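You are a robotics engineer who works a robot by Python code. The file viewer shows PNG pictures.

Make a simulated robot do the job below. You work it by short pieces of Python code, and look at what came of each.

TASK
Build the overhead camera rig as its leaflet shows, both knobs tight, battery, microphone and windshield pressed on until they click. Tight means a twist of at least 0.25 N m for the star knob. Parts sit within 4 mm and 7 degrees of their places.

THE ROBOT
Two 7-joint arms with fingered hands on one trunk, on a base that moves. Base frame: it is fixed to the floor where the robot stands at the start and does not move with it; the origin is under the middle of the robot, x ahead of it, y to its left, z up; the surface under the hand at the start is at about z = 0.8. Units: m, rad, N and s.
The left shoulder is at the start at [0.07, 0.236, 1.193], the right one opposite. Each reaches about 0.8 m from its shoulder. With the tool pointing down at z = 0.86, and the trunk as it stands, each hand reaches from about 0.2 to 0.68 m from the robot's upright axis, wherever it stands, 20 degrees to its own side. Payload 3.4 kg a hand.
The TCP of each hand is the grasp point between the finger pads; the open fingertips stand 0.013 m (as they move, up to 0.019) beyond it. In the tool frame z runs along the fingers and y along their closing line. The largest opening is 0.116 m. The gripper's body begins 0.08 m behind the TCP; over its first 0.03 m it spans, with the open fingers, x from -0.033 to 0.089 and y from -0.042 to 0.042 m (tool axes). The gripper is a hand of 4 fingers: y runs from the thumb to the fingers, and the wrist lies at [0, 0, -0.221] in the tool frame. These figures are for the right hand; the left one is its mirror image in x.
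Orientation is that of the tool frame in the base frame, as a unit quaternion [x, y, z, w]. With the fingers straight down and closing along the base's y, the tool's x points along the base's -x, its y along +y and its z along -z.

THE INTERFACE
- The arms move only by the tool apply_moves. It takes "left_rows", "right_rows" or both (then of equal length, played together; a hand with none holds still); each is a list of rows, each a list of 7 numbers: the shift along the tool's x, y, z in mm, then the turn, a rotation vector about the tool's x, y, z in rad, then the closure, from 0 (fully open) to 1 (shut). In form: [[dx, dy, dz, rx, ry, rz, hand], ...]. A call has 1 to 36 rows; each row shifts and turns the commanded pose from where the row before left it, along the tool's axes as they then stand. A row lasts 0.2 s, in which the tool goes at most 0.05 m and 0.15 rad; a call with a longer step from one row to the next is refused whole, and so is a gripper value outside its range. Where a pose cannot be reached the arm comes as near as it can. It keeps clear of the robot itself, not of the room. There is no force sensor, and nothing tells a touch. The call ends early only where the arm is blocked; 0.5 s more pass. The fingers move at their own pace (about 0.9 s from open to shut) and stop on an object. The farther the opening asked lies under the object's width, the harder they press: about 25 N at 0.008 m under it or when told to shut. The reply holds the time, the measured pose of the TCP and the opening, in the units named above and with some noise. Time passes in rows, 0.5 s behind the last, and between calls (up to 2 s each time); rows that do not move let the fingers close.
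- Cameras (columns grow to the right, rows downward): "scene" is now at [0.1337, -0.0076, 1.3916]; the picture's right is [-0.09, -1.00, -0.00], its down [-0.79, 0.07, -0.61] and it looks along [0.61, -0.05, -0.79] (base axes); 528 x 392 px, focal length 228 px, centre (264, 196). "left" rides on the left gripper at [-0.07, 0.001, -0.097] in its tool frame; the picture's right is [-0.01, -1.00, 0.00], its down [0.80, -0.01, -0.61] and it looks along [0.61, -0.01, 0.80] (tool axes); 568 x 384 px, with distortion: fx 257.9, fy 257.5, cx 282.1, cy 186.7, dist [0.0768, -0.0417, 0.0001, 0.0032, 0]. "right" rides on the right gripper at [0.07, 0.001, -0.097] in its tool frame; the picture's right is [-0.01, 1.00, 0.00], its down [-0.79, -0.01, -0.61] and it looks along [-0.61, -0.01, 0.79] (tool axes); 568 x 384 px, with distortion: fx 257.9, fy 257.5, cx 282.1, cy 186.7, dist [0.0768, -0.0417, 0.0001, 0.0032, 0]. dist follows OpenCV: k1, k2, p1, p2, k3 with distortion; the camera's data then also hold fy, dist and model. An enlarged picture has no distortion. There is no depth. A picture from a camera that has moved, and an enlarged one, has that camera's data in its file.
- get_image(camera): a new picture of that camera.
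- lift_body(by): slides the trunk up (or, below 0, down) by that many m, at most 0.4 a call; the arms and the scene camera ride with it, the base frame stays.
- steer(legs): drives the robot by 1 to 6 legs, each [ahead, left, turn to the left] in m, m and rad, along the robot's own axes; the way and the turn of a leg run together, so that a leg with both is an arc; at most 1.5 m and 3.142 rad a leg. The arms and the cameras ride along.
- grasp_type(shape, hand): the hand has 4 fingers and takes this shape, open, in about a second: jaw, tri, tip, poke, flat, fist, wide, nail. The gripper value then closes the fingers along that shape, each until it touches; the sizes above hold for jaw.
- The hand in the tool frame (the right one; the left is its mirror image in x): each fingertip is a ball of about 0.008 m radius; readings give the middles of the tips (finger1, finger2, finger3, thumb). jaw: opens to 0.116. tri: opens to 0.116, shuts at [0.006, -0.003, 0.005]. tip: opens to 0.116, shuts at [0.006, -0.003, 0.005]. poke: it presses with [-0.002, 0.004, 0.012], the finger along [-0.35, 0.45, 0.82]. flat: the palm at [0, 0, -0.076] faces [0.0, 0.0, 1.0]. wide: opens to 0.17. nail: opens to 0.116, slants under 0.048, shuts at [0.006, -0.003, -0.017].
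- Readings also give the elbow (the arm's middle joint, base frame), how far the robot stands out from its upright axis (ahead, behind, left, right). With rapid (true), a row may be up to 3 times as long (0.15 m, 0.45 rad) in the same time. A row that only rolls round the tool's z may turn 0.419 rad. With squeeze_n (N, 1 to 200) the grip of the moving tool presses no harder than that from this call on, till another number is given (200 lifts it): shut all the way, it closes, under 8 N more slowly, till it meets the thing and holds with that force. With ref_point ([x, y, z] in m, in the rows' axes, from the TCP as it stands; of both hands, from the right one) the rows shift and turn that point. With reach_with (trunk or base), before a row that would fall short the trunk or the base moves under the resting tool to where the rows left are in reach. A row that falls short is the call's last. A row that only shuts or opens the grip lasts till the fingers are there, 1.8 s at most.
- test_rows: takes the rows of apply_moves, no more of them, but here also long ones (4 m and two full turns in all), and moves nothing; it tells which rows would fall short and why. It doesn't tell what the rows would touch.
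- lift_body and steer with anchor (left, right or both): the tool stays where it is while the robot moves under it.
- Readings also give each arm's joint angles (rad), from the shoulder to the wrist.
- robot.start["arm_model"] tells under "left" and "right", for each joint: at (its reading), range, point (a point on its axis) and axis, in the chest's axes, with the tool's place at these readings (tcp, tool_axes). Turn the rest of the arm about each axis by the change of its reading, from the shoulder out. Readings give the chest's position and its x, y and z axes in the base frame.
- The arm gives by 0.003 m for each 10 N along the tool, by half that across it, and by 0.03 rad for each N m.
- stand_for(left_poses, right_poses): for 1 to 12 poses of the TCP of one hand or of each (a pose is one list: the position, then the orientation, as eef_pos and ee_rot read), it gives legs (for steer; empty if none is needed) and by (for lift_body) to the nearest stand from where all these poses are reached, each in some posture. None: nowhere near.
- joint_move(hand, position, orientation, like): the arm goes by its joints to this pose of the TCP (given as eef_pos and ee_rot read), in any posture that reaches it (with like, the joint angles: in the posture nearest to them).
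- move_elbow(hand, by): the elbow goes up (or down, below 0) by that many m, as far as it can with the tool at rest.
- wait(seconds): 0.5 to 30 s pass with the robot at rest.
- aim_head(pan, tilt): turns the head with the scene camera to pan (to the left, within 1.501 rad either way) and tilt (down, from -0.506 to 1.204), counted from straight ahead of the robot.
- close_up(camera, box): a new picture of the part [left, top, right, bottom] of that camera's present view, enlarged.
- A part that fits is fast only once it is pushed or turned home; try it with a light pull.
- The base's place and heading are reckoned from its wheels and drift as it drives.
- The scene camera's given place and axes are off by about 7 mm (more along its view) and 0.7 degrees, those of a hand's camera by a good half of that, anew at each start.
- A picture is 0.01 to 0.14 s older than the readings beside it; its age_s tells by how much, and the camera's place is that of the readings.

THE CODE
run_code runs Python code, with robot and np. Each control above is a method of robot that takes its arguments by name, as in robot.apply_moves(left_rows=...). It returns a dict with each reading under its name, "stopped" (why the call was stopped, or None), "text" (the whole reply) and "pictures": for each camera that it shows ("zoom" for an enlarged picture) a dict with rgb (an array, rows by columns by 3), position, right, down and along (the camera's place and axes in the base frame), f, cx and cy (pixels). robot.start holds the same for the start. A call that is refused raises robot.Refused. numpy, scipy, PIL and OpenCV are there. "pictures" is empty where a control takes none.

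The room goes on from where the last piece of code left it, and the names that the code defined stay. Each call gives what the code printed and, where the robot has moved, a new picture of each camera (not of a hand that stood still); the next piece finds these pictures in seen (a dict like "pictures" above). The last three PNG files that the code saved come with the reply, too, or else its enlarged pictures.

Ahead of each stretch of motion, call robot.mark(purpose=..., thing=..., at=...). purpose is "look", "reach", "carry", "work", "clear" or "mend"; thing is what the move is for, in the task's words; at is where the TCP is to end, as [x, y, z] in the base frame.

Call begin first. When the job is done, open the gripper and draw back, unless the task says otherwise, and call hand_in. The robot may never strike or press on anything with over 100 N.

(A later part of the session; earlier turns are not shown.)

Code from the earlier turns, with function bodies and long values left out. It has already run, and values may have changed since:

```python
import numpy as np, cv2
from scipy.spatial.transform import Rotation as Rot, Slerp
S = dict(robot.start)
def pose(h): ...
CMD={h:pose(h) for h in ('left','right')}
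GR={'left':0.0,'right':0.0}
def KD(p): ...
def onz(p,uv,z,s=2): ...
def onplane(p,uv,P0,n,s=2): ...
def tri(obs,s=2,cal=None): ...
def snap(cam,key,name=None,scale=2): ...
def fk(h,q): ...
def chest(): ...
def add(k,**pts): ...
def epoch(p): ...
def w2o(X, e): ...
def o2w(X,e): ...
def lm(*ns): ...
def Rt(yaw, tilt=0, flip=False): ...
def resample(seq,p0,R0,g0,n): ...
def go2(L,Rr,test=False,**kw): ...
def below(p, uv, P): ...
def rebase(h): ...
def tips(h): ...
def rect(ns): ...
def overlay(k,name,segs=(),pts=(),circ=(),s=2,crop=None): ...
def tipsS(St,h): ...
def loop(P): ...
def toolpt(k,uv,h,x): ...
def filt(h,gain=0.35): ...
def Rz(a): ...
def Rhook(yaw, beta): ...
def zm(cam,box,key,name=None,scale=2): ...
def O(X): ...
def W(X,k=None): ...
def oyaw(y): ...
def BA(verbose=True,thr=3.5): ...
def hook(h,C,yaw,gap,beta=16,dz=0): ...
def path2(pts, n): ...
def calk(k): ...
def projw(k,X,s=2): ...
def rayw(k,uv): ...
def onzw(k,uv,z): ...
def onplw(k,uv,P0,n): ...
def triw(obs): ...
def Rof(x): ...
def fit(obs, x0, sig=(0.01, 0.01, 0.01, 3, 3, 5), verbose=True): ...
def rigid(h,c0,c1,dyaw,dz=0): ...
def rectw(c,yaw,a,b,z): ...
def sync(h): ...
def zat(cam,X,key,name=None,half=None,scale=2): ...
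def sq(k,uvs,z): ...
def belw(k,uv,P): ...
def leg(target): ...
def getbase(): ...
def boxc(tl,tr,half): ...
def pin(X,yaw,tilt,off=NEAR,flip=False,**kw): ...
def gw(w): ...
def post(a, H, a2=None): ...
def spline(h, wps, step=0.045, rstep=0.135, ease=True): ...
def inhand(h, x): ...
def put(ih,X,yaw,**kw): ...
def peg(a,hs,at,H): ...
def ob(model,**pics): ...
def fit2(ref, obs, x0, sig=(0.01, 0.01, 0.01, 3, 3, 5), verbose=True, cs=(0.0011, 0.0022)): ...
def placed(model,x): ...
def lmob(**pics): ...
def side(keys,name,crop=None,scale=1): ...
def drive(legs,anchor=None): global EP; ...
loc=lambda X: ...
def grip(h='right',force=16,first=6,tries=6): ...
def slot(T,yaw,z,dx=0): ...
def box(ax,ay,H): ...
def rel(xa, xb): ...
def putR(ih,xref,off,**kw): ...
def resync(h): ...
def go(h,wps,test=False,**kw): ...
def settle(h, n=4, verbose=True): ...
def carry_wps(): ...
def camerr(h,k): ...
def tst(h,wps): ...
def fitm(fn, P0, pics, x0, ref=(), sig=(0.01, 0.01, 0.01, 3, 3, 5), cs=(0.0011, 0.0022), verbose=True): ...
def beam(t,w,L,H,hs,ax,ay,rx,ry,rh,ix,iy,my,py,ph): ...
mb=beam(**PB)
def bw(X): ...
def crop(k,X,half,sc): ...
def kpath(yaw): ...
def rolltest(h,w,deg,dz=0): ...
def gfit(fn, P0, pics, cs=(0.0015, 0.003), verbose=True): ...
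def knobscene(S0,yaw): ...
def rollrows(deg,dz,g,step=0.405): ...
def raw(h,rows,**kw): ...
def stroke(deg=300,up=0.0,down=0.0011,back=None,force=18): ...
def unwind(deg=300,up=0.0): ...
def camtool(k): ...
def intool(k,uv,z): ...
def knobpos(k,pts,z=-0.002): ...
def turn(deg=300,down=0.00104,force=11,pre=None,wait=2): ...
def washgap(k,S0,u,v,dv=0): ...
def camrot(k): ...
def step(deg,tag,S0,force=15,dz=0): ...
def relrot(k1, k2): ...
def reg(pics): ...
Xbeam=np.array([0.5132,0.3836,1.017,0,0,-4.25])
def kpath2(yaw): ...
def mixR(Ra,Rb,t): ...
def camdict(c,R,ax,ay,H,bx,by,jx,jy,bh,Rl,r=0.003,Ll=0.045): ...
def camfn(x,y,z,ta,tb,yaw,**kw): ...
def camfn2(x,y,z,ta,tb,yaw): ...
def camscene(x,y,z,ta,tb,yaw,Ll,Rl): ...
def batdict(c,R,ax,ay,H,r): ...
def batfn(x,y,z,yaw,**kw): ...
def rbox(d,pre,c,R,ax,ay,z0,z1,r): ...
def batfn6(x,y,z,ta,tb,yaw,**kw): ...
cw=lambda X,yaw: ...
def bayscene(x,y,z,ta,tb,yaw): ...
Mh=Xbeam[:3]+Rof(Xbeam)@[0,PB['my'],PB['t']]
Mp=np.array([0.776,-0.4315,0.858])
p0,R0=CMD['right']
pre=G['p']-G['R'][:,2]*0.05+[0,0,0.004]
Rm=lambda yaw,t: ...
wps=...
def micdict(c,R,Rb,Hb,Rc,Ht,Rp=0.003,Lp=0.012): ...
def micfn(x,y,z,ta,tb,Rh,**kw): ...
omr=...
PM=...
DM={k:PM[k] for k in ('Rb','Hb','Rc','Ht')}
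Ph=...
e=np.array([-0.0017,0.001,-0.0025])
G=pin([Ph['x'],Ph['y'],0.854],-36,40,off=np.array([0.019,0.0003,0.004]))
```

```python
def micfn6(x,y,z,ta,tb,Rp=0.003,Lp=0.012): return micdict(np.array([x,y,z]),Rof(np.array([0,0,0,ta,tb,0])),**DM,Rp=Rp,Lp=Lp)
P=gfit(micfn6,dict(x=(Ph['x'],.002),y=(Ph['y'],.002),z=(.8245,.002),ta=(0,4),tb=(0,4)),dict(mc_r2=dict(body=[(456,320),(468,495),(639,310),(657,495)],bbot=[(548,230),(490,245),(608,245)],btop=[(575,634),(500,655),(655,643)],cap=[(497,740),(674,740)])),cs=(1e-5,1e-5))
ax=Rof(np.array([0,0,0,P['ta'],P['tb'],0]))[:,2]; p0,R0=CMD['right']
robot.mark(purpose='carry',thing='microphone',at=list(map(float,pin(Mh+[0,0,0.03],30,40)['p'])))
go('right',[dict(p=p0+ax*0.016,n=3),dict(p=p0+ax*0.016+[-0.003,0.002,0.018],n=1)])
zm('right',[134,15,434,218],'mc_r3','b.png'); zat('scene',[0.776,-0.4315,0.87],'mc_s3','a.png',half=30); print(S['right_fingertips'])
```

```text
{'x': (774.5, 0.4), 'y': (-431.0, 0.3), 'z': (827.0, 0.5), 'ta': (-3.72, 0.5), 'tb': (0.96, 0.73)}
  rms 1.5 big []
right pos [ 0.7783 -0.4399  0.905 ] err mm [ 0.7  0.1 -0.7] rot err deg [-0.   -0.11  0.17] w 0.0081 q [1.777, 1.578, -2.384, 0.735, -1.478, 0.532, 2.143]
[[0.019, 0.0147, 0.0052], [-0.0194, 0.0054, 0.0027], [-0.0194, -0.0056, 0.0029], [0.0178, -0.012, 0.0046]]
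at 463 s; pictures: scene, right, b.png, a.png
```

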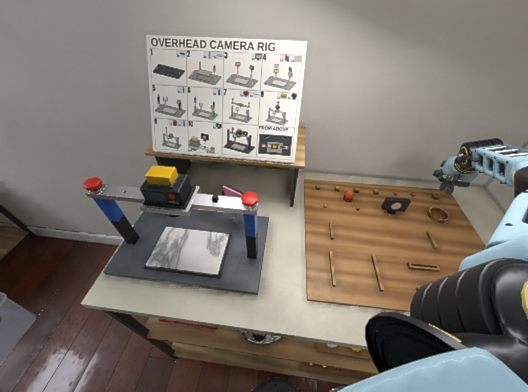

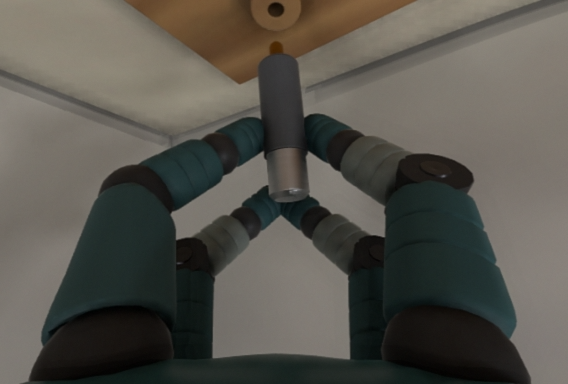

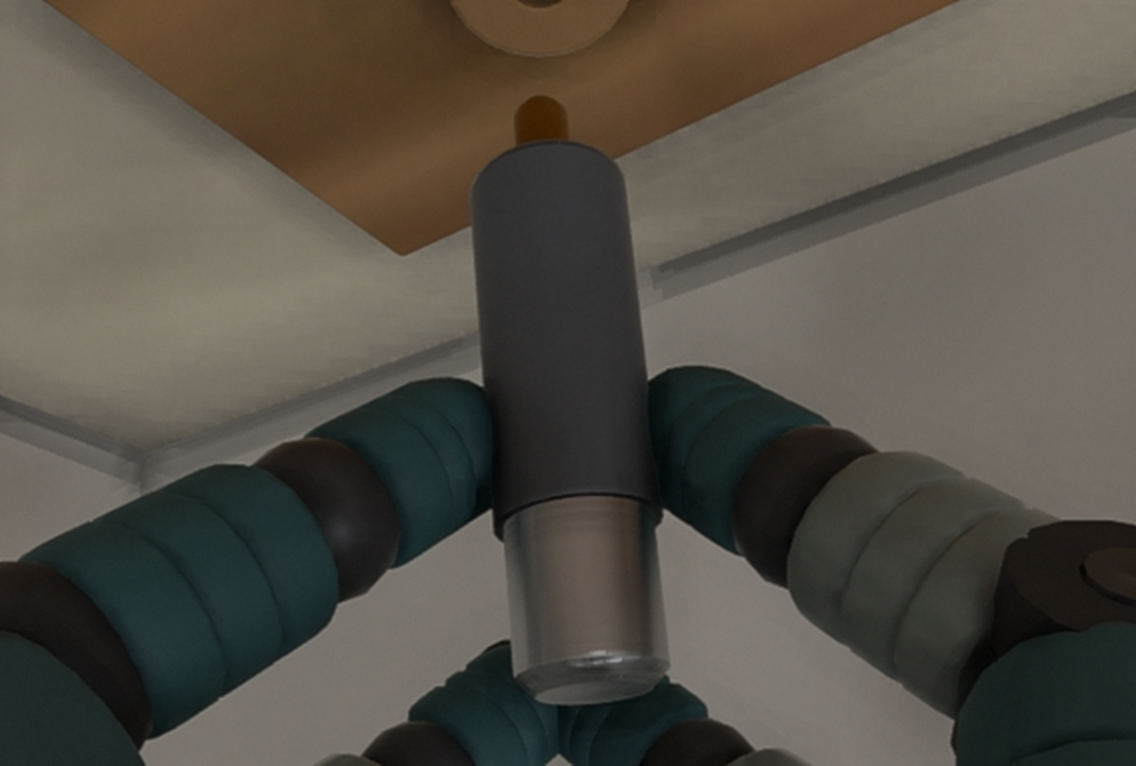

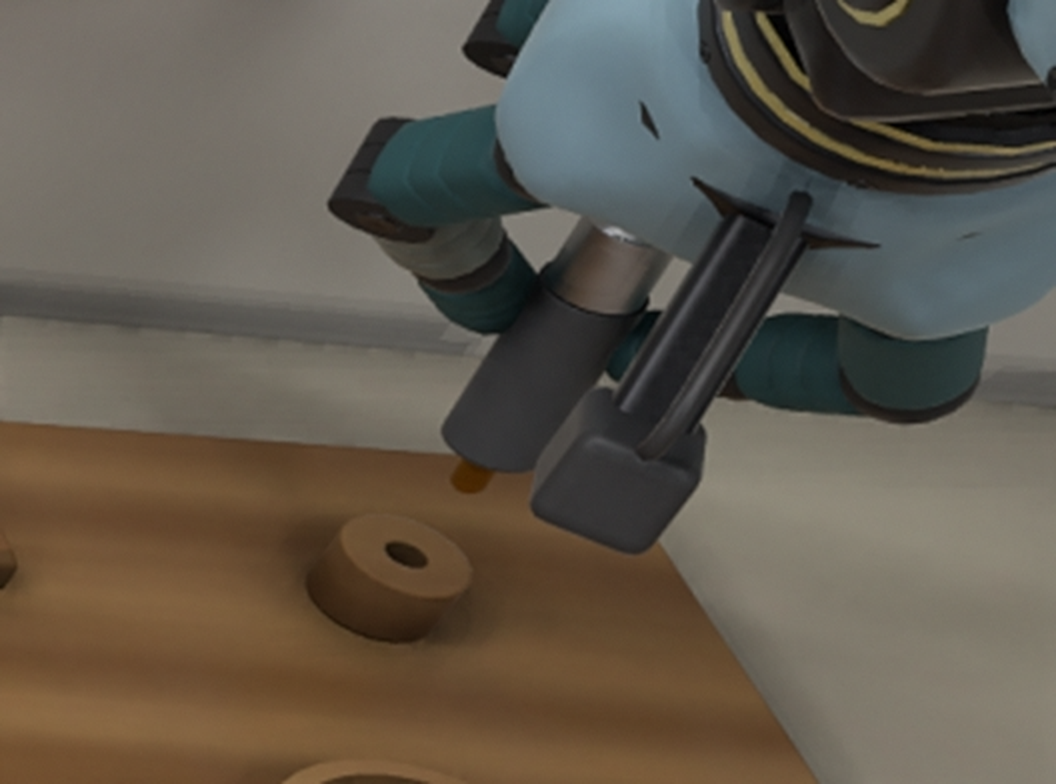

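```python
def micfn7(x,y,z,ta,tb,Rp,Lp):
    c=np.array([x,y,z]); R=Rof(np.array([0,0,0,ta,tb,0])); d=micdict(c,R,**DM,Rp=Rp,Lp=Lp); d['pend']=('circ',c-R[:,2]*Lp,R,Rp*0.65); return d
P=gfit(micfn7,dict(x=(.772,.004),y=(-.428,.004),z=(.859,.004),ta=(-3.7,3),tb=(1,3),Rp=(.003,.0005),Lp=(.012,.003)),dict(
 mc_r3=dict(body=[(472,220),(484,385),(627,205),(647,375)],bbot=[(545,139),(495,157),(605,153)],btop=[(582,492),(510,513),(645,499)],cap=[(506,600),(664,600)],plug=[(515,130),(568,128)],pend=[(540,95)],mtop=(594,680)),
 mc_s3=dict(body=[(455,408),(495,340),(600,380)],bbot=[(490,470),(455,452)],btop=[(590,313),(560,298)],plug=[(456,468),(488,478)],pend=[(466,493)])))
DM2=dict(Rp=P['Rp'],Lp=P['Lp'])
Ph=gfit(lambda **kw: micfn7(**kw,**DM2),dict(x=(P['x'],.002),y=(P['y'],.002),z=(P['z'],.002),ta=(P['ta'],1),tb=(P['tb'],1)),dict(mc_r3=dict(body=[(472,220),(484,385),(627,205),(647,375)],bbot=[(545,139),(495,157),(605,153)],btop=[(582,492),(510,513),(645,499)],cap=[(506,600),(664,600)],plug=[(515,130),(568,128)],pend=[(540,95)],mtop=(594,680))),cs=(1e-5,1e-5))
xm=np.array([Ph['x'],Ph['y'],Ph['z'],Ph['ta'],Ph['tb'],-36.0]); ih=inhand('right',xm); ih=(ih[0]-CMD['right'][1].T@camerr('right','mc_r3'),ih[1]); print(ih)
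Xm=np.r_[Mh,0,0,30.0]; p0,R0=CMD['right']
w=spline('right',[put(ih,[0.745,-0.37,0.93],-33),put(ih,[0.64,-0.10,1.06],-10),put(ih,[0.575,0.17,1.125],12),put(ih,[0.535,0.42,1.135],28),put(ih,Mh+[0,-0.004,0.065],30),putR(ih,Xm,[0,0,0.019])],step=0.044)
assert go('right',w+[putR(ih,Xm,[0,0,-0.008],n=3)],test=True)
go('right',w)
zat('left',Mh+[0,0,0.028],'mp_l','c.png',half=55); zat('scene',Mh+[0,0,0.025],'mp_s','a.png',half=40); zm('right',[134,0,434,203],'mp_r','b.png')
```

```text
{'x': (772.4, 1.4), 'y': (-428.5, 1.4), 'z': (858.9, 1.4), 'ta': (-3.21, 0.34), 'tb': (2.11, 0.45), 'Rp': (2.9, 0.1), 'Lp': (11.6, 0.3)}
  rms 1.4 big []
{'x': (772.6, 0.3), 'y': (-428.8, 0.2), 'z': (858.6, 0.3), 'ta': (-3.32, 0.3), 'tb': (2.15, 0.41)}
  rms 1.4 big []
(array([0.0385, 0.0004, 0.026 ]), array([[-0.7684,  0.045 , -0.6384],
       [ 0.0012,  0.9976,  0.0688],
       [ 0.64  ,  0.0521, -0.7666]]))
30 every row is in reach
right pos [0.5333 0.4946 1.0958] err mm [-2.  -1.1  1.6] rot err deg [0.03 0.19 0.1 ] w 0.0071 q [1.691, 0.175, -1.504, 1.363, -2.124, 1.426, 2.899]
at 470 s; pictures: scene, right, c.png, a.png, b.png
```

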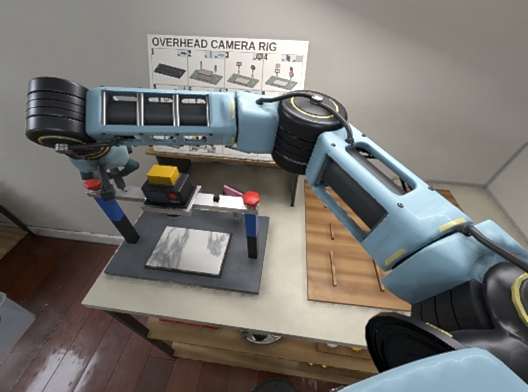

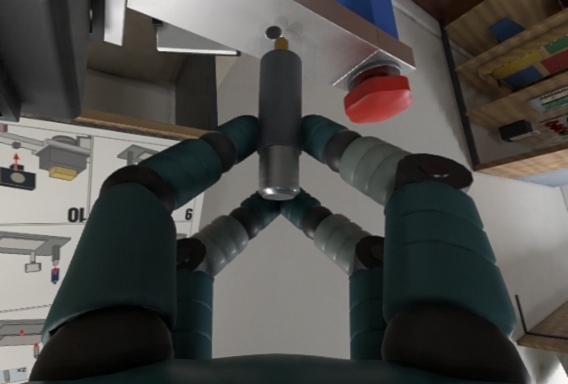

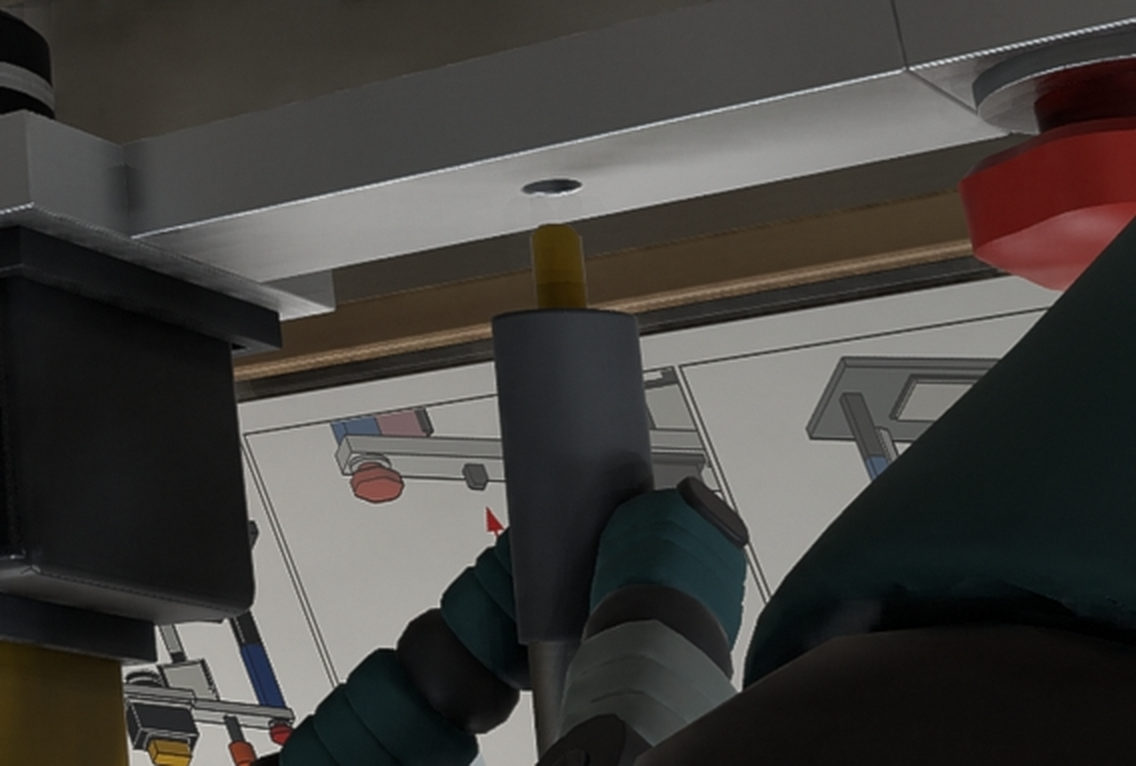

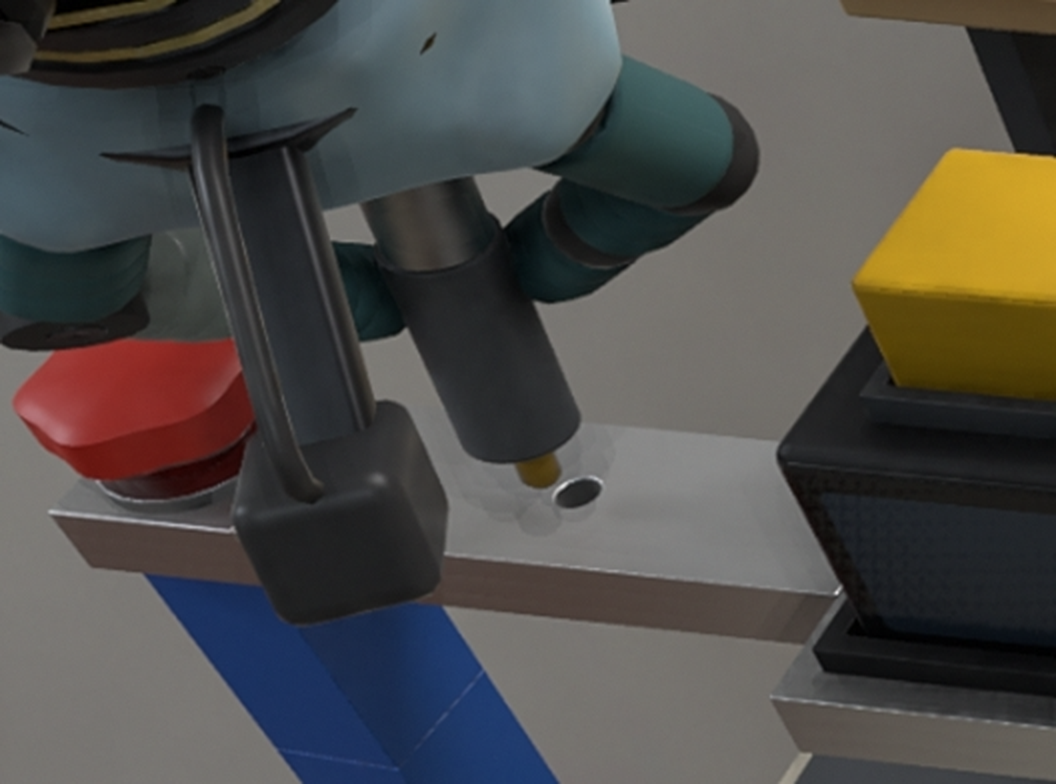

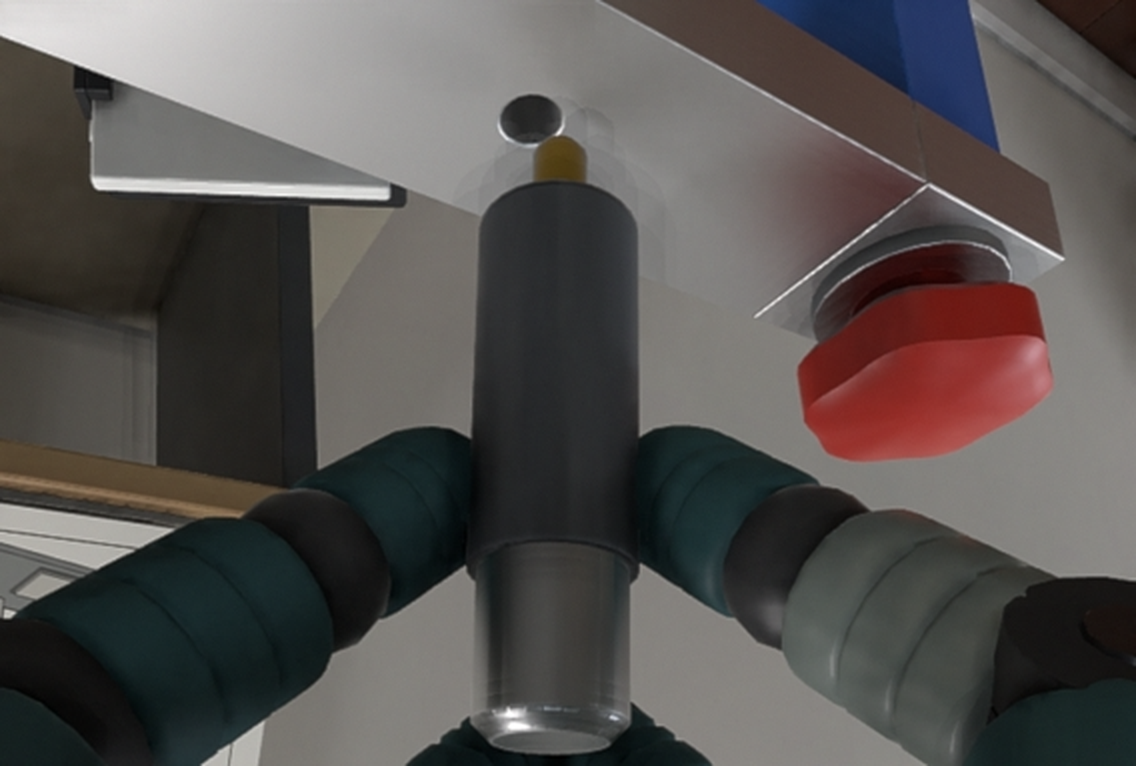

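```python
import inspect
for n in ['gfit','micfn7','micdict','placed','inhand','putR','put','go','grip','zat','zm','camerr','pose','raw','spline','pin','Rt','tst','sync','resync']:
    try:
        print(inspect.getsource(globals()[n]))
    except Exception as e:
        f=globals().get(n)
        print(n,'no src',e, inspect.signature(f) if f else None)
print(DM,DM2)
print(ih)
print(Xm, Mh)
print(pose('right'))
```

```text
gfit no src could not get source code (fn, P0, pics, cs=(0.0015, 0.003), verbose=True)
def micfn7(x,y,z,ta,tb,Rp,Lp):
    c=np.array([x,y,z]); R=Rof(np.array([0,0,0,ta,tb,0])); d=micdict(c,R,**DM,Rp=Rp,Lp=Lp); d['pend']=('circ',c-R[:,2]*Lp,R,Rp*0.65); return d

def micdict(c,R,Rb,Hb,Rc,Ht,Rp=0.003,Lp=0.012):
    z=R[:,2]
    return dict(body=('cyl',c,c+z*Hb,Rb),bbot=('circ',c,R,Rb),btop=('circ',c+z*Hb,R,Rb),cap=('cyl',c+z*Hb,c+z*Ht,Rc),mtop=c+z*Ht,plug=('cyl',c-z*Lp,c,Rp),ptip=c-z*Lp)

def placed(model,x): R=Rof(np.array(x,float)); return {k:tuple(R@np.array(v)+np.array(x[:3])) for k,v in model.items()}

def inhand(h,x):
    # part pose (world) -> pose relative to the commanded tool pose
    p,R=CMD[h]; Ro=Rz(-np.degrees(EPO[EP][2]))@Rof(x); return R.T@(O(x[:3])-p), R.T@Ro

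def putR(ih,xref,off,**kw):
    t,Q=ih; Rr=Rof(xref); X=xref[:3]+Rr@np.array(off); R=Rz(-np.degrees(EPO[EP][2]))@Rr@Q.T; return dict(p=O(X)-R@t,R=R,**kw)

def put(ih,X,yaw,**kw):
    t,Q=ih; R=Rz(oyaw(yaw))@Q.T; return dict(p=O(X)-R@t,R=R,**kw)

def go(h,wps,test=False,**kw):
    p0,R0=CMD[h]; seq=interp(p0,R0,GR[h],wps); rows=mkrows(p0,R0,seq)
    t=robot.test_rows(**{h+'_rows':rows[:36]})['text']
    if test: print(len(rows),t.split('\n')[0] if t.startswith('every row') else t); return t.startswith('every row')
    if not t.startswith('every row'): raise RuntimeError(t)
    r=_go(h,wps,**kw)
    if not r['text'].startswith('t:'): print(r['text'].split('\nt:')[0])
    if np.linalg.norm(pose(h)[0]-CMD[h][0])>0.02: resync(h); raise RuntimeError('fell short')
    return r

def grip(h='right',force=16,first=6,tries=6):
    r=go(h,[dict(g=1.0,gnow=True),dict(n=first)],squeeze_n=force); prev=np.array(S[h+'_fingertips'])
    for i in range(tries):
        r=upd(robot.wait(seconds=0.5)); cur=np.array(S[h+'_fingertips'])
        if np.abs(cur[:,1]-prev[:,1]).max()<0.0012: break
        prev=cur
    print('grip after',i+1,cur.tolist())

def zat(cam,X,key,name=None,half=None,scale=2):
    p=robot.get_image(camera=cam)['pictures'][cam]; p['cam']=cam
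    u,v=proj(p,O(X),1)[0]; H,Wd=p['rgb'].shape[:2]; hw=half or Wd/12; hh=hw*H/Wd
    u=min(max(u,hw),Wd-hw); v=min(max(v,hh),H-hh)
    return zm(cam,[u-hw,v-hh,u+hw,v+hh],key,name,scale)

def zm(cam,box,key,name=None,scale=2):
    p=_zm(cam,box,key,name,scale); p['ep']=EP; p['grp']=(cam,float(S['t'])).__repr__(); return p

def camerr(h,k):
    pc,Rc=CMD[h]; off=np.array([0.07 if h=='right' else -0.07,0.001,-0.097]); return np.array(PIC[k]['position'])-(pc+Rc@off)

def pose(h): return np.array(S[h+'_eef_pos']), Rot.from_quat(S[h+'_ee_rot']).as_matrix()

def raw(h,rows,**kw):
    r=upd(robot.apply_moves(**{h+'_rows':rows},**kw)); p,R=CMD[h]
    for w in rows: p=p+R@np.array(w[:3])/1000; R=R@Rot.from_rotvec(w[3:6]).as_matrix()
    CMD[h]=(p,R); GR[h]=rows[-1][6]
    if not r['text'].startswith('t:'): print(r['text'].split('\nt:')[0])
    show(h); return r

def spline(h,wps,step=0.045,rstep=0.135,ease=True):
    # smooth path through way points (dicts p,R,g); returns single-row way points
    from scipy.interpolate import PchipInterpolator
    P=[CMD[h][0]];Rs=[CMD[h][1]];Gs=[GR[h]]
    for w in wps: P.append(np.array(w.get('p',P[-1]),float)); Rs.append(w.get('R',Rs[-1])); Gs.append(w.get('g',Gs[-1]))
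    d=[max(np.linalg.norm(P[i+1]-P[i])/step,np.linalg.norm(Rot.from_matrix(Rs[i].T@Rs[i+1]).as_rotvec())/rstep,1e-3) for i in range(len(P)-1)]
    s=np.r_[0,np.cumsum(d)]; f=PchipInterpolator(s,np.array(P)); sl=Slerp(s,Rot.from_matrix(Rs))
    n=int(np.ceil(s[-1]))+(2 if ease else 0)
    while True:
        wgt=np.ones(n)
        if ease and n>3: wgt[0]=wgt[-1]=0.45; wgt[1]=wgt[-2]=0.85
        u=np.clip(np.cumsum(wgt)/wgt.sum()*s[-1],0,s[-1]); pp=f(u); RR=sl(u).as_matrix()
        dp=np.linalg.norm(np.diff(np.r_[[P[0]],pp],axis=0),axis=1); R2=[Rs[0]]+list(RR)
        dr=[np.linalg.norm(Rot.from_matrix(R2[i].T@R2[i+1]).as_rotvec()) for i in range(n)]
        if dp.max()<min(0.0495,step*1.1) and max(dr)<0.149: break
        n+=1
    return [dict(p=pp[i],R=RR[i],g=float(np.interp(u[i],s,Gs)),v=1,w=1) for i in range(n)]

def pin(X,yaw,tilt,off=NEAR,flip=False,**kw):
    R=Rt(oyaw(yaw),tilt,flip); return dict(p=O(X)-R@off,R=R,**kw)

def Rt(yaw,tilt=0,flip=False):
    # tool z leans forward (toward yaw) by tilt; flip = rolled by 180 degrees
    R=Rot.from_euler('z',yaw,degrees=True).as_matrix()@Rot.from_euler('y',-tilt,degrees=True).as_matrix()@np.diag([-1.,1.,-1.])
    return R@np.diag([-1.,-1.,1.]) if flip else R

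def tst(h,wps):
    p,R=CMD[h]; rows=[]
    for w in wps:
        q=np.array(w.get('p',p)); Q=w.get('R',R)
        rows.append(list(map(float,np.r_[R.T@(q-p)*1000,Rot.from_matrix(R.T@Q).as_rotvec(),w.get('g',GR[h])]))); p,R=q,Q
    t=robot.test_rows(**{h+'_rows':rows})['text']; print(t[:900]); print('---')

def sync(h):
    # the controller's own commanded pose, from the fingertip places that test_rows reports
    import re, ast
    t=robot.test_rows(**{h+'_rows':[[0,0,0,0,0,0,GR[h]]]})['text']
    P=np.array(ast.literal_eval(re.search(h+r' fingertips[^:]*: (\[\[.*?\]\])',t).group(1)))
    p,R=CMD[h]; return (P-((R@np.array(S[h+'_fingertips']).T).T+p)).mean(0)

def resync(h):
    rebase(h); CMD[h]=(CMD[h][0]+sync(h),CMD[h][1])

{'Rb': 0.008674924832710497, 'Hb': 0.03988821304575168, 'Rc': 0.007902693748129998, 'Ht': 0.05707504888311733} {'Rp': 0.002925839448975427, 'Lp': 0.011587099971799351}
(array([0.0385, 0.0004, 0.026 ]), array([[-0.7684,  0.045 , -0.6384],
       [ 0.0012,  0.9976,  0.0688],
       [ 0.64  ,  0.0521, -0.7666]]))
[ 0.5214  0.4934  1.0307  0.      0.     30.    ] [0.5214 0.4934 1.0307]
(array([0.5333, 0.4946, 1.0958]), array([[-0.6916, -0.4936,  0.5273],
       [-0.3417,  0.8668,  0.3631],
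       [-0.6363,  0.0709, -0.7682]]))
at 470 s; pictures: none, as the robot has not moved
```

```python
print(sorted(mb.keys()))
pl={'mic':(552,186),'sLF':(906,69),'cFL':(30,206),'cBL':(334,311),'rBL':(281,349),
    'plug':[(533,270),(584,268)],'ptip':(556,224),'body':[(495,360),(515,600),(640,340),(651,480)],'bbot':[(565,309)],'btop':[(550,643)]}
ps={'mic':(578,493),'eLF':(50,512),'eLFb':(92,566),'cFL':(772,698),'rFL':(813,650),
    'body':[(410,335),(450,420),(545,330),(572,395)],'bbot':[(500,462),(555,450)],'btop':[(425,273),(475,258)],'plug':[(519,470),(559,465)],'pend':[(541,489)]}
pr={'mic':(531,119),'sLF':(928,184),'sLB':(756,317),'eLF':(1064,259),'eLFb':(1049,183),
    'body':[(478,260),(472,420),(638,260),(639,420)],'bbot':[(558,181),(505,197),(610,195)],'btop':[(552,538),(485,552),(620,550)],'cap':[(474,650),(631,650)],'plug':[(534,168),(586,168)],'pend':[(560,135)]}
pl2=dict(pl); pl2.pop('ptip'); pl2['pend']=[(556,224)]
def sc_mic(x,y,z,ta,tb):
    d=dict(placed(mb,Xbeam)); d={k:np.array(v) for k,v in d.items()}
    d.update(micfn7(x,y,z,ta,tb,**DM2)); return d
P0={'x':(Mh[0],0.02),'y':(Mh[1],0.02),'z':(Mh[2]+0.019,0.02),'ta':(0,20),'tb':(0,20)}
res=gfit(sc_mic,P0,{'mp_l':pl2,'mp_s':ps,'mp_r':pr})
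print(res)
print(placed(mb,Xbeam)['mic'])
```

```text
['cBL', 'cBLb', 'cBR', 'cBRb', 'cFL', 'cFLb', 'cFR', 'cFRb', 'eLB', 'eLBb', 'eLF', 'eLFb', 'eRB', 'eRBb', 'eRF', 'eRFb', 'hLBL', 'hLBLb', 'hLBR', 'hLBRb', 'hLFL', 'hLFLb', 'hLFR', 'hLFRb', 'hRBL', 'hRBLb', 'hRBR', 'hRBRb', 'hRFL', 'hRFLb', 'hRFR', 'hRFRb', 'iBL', 'iBR', 'iFL', 'iFR', 'mic', 'peg', 'rBL', 'rBR', 'rFL', 'rFR', 'sLB', 'sLBb', 'sLF', 'sLFb', 'sRB', 'sRBb', 'sRF', 'sRFb']
{'x': (518.4, 0.2), 'y': (493.9, 0.1), 'z': (1049.0, 0.1), 'ta': (4.9, 0.2), 'tb': (2.35, 0.27)}
  rms 1.4 big [(('mp_l', 'body'), [-4.0])]
{'x': 0.5183778706855423, 'y': 0.49391656889168994, 'z': 1.0490499055427258, 'ta': 4.8961354732332945, 'tb': 2.353163445184658}
(np.float64(0.5213580449579668), np.float64(0.49337975428903535), np.float64(1.0307099099278834))
at 470 s; pictures: none, as the robot has not moved
```

```python
xm=np.array([res['x'],res['y'],res['z'],res['ta'],res['tb'],30.])
print(Rof(xm)[:,2], Rof(np.r_[xm[:5],0])[:,2])
ih_old=ih
ih=inhand('right',xm); print(ih)
w1=putR(ih,Xm,[0,0,0.0155]); w2=putR(ih,Xm,[0,0,0.006]); w3=putR(ih,Xm,[0,0,-0.007])
print(w1['p'],CMD['right'][0], np.degrees(Rot.from_matrix(CMD['right'][1].T@w1['R']).as_rotvec()))
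go('right',[w1,w2,w3],test=True)
print(S['right_fingertips'],S.get('right_joint_pos'), GR)
print([k for k in S.keys()])
```

```text
[ 0.0409 -0.0853  0.9955] [ 0.0409 -0.0853  0.9955]
(array([0.0407, 0.0023, 0.0251]), array([[-0.773 , -0.0166, -0.6342],
       [-0.0004,  0.9997, -0.0256],
       [ 0.6344, -0.0196, -0.7727]]))
[0.5364 0.499  1.0915] [0.5353 0.4957 1.0942] [ 4.1155  0.4104 -3.5214]
3 every row is in reach
[[0.0195, 0.0132, 0.0036], [-0.0194, 0.0054, 0.0027], [-0.0194, -0.0044, 0.0041], [0.0185, -0.0137, 0.0046]] None {'left': 0.0, 'right': 1.0}
['stopped', 'text', 't', 'left_eef_pos', 'left_ee_rot', 'left_gripper_width', 'left_shape', 'left_fingertips', 'left_joint angles', 'left_elbow', 'right_eef_pos', 'right_ee_rot', 'right_gripper_width', 'right_shape', 'right_fingertips', 'right_joint angles', 'right_elbow', 'trunk travel left (down, up)', 'robot x, y, heading', 'stands out', 'chest position', 'chest axes', 'head pan, tilt', 'pictures', 'arm_model', "left joints allow a turn about the tool's z of", "right joints allow a turn about the tool's z of", 'right hand out of reach, approached as far as the arm can', 'taken']
at 470 s; pictures: scene
```

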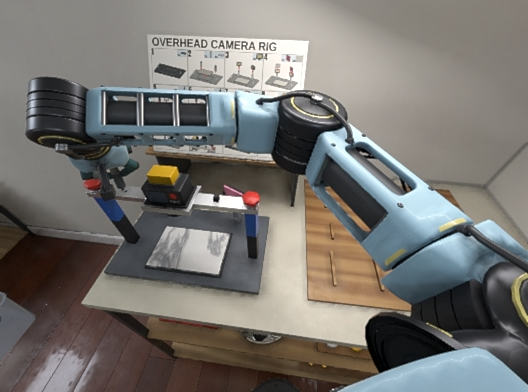

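```python
w1=putR(ih,Xm,[0,0,0.014],n=3)
robot.mark(purpose="carry",thing="microphone",at=[float(v) for v in putR(ih,Xm,[0,0,0])['p']])
go('right',[w1])
Xz=Mh+np.array([0,0,0.02])
zat('left',Xz,'mq_l','mq_l.png',half=47); zat('scene',Xz,'mq_s','mq_s.png',half=44); zat('right',Xz,'mq_r','mq_r.png',half=90)
print(S['right_joint angles'],S['right_fingertips'])
```

```text
right pos [0.5345 0.4978 1.0899] err mm [-1.9 -1.2 -0.1] rot err deg [-0.01  0.08  0.11] w 0.007 q [1.707, 0.106, -1.534, 1.281, -2.121, 1.47, 2.841]
[1.707, 0.106, -1.534, 1.281, -2.121, 1.47, 2.841] [[0.0195, 0.0132, 0.0036], [-0.0194, 0.0054, 0.0027], [-0.0194, -0.0044, 0.0041], [0.0185, -0.0137, 0.0046]]
at 472 s; pictures: scene, right, mq_l.png, mq_s.png, mq_r.png
```

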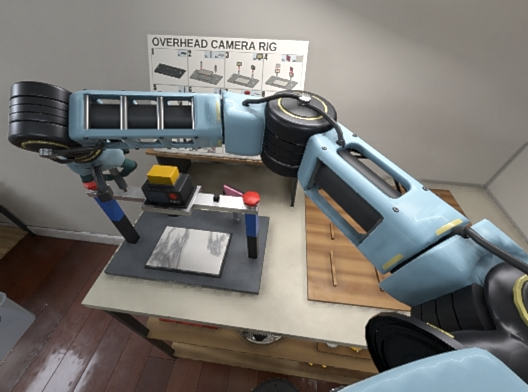

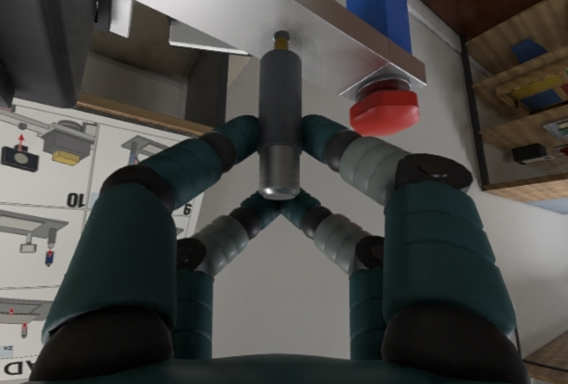

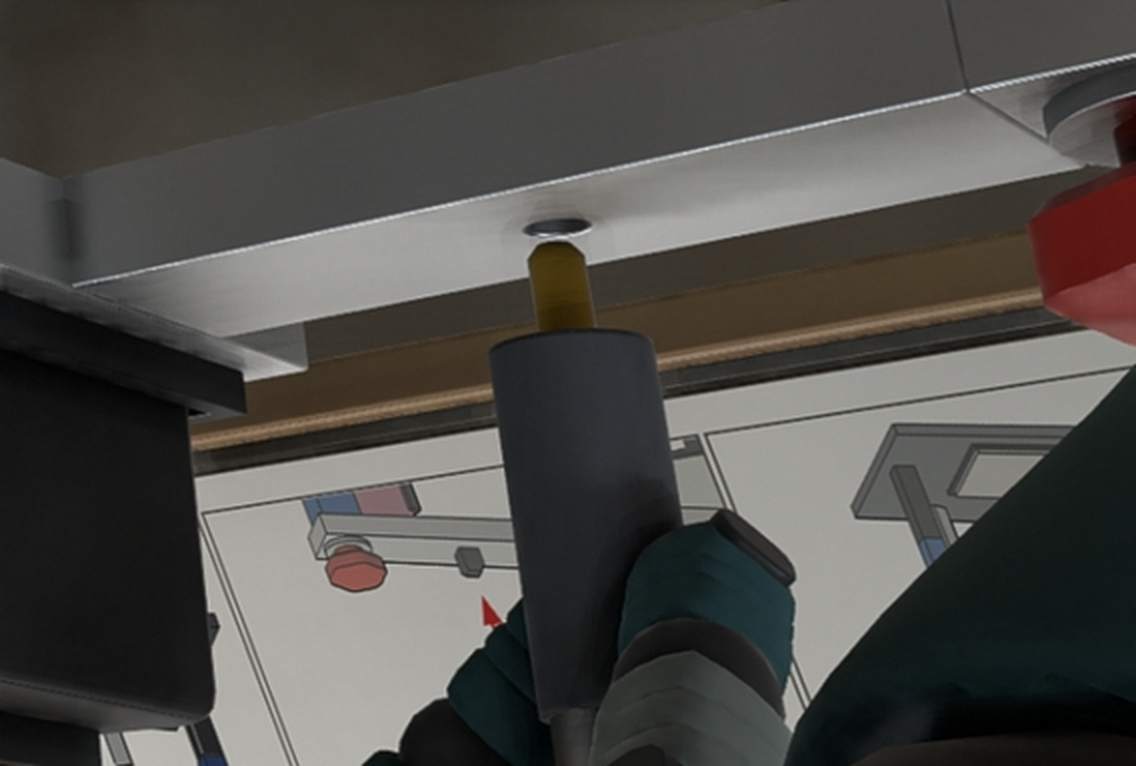

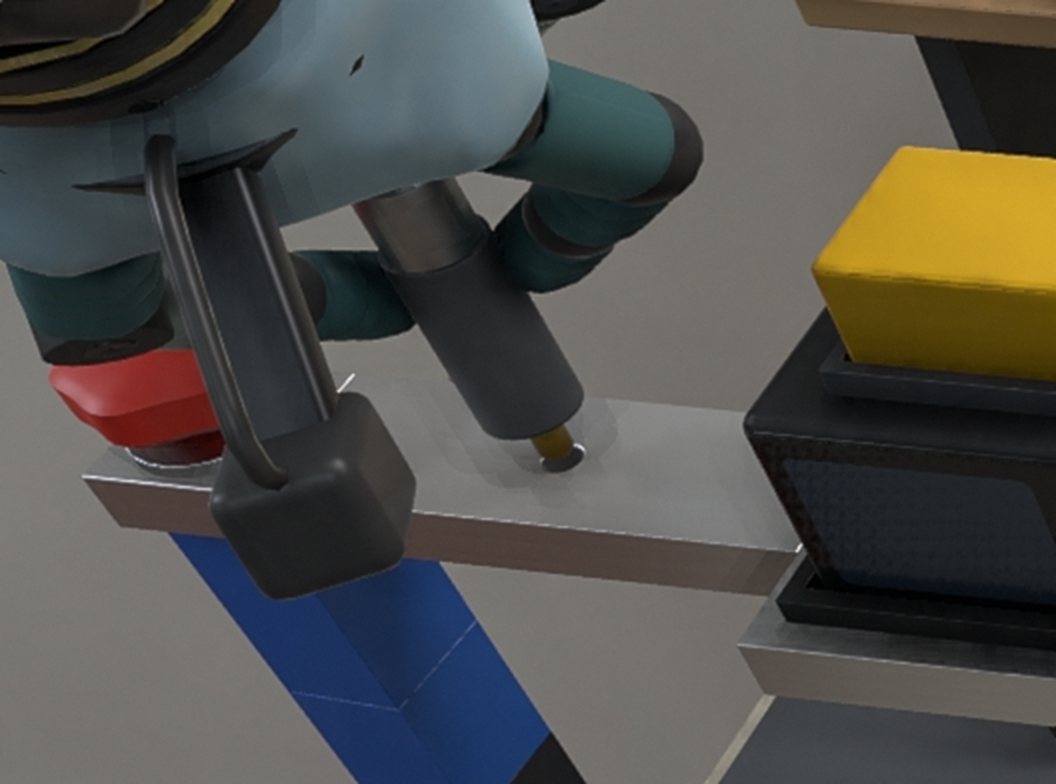

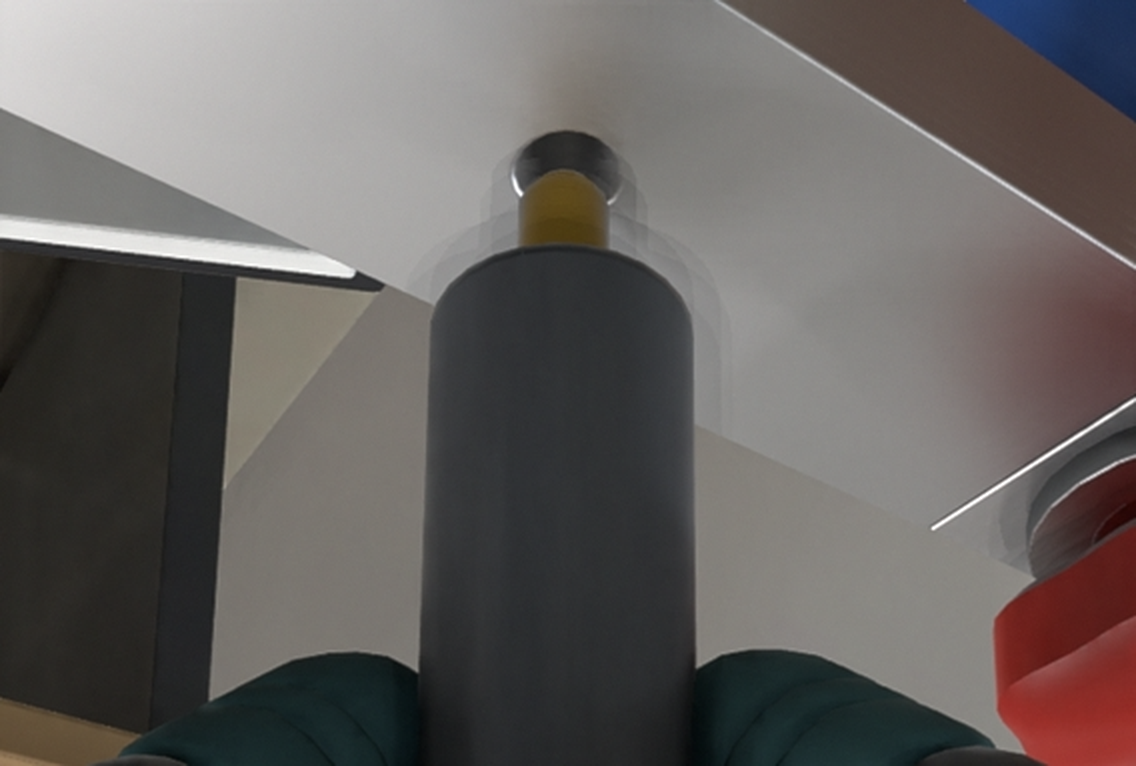

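```python
robot.mark(purpose="work",thing="microphone",at=[float(v) for v in putR(ih,Xm,[0,0,0])['p']])
go('right',[putR(ih,Xm,[0,0,0.008],n=2),putR(ih,Xm,[0,0,0.0],n=3)])
Xz=Mh+np.array([0,0,0.015])
zat('left',Xz,'mr_l','mr_l.png',half=47); zat('scene',Xz,'mr_s','mr_s.png',half=44); zat('right',Xz,'mr_r','mr_r.png',half=90)
print(S['right_joint angles'],S['right_fingertips'])
```

```text
right pos [0.535  0.4995 1.0782] err mm [-1.4  0.5  2.2] rot err deg [0.2  0.14 0.19] w 0.007 q [1.686, 0.11, -1.546, 1.29, -2.138, 1.452, 2.857]
[1.686, 0.11, -1.546, 1.29, -2.138, 1.452, 2.857] [[0.0195, 0.0132, 0.0036], [-0.0194, 0.0054, 0.0027], [-0.0194, -0.0044, 0.0041], [0.0175, -0.0125, 0.0051]]
at 473 s; pictures: scene, right, mr_l.png, mr_s.png, mr_r.png
```

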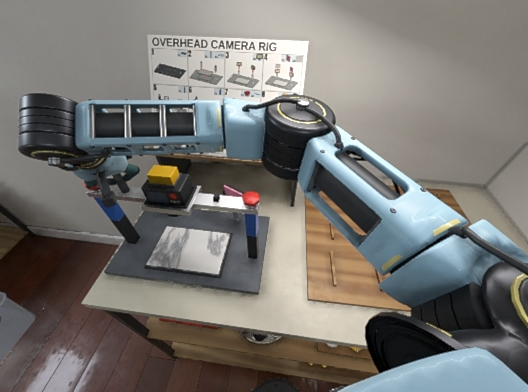

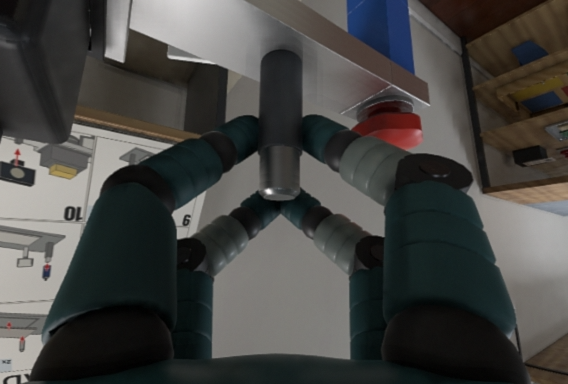

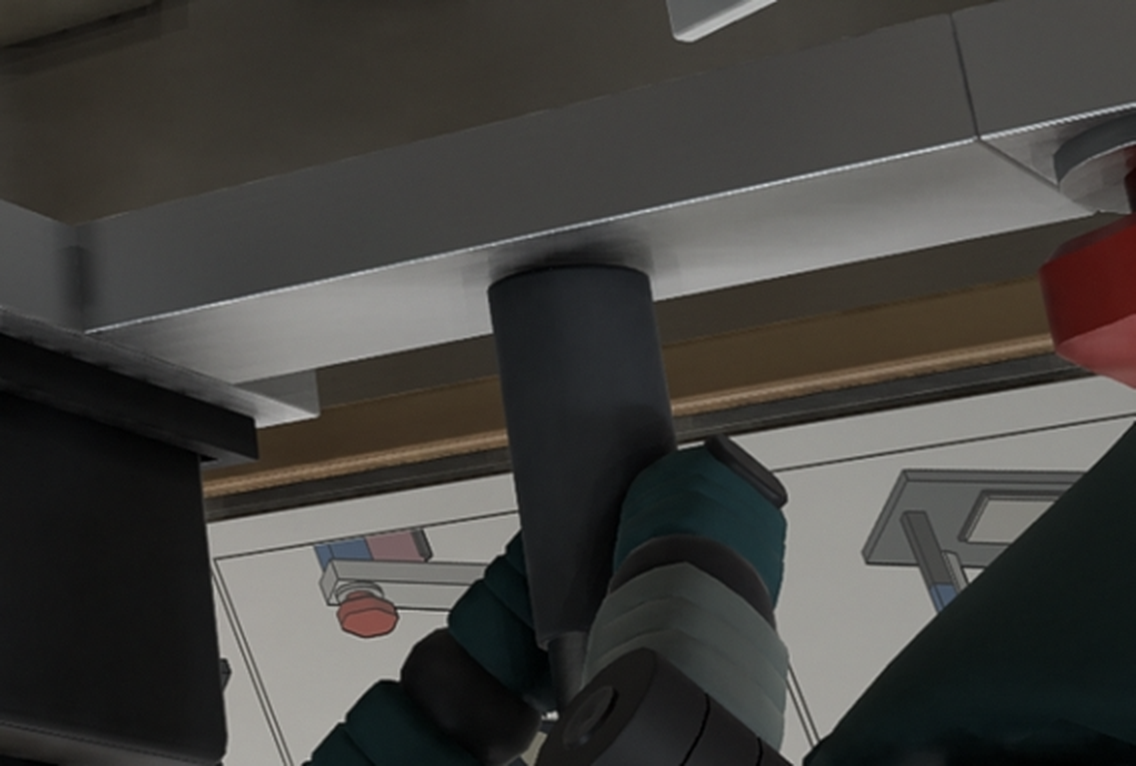

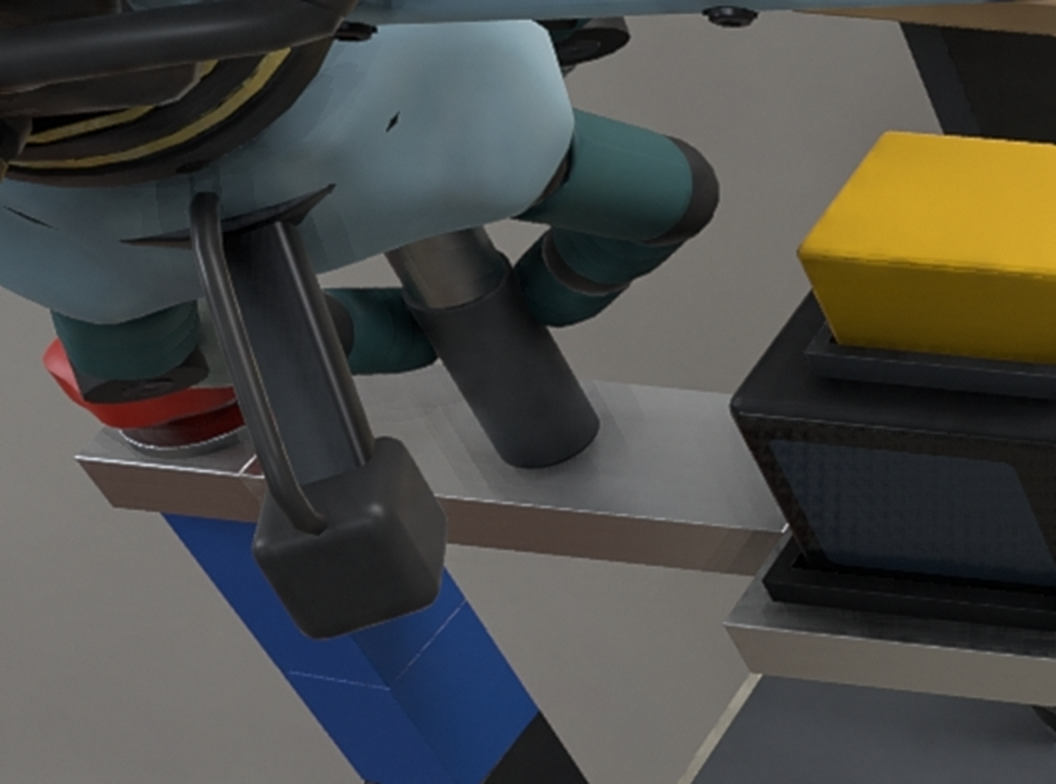

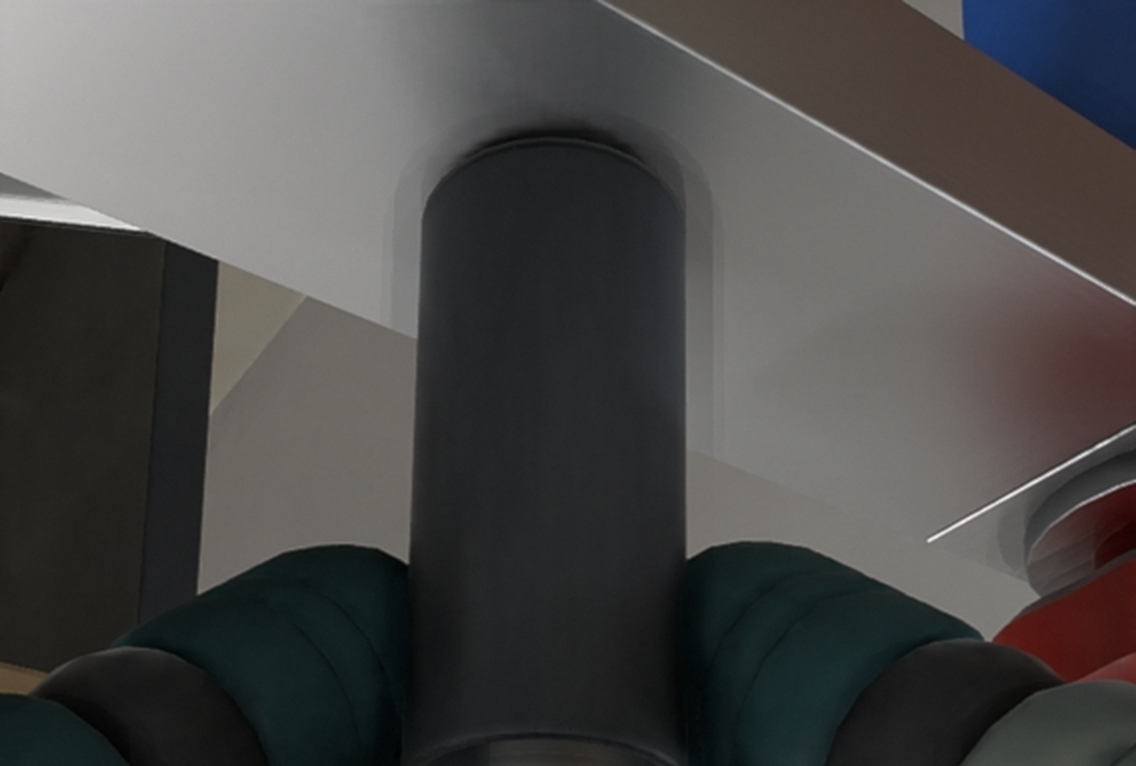

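```python
go('right',[putR(ih,Xm,[0,0,-0.007],n=4),dict(n=1)])
zat('left',Xz,'ms_l','ms_l.png',half=47); zat('scene',Xz,'ms_s','ms_s.png',half=44); zat('right',Xz,'ms_r','ms_r.png',half=90)
print(S['right_joint angles'],S['right_fingertips'], camerr('right','ms_r')*1000, camerr('right','mr_r')*1000, camerr('right','mq_r')*1000)
```

```text
right pos [0.5339 0.4989 1.0764] err mm [-2.5 -0.1  7.4] rot err deg [0.51 0.11 0.04] w 0.008 q [1.679, 0.112, -1.548, 1.292, -2.143, 1.445, 2.862]
[1.679, 0.112, -1.548, 1.292, -2.143, 1.445, 2.862] [[0.0195, 0.0132, 0.0036], [-0.0194, 0.0054, 0.0027], [-0.0182, -0.0057, 0.0038], [0.0186, -0.012, 0.0037]] [-1.022  -0.2386  7.3294] [ 0.078  -0.8386 10.0294] [-0.822  -0.1386 23.4294]
at 475 s; pictures: scene, ms_l.png, ms_s.png, ms_r.png
```

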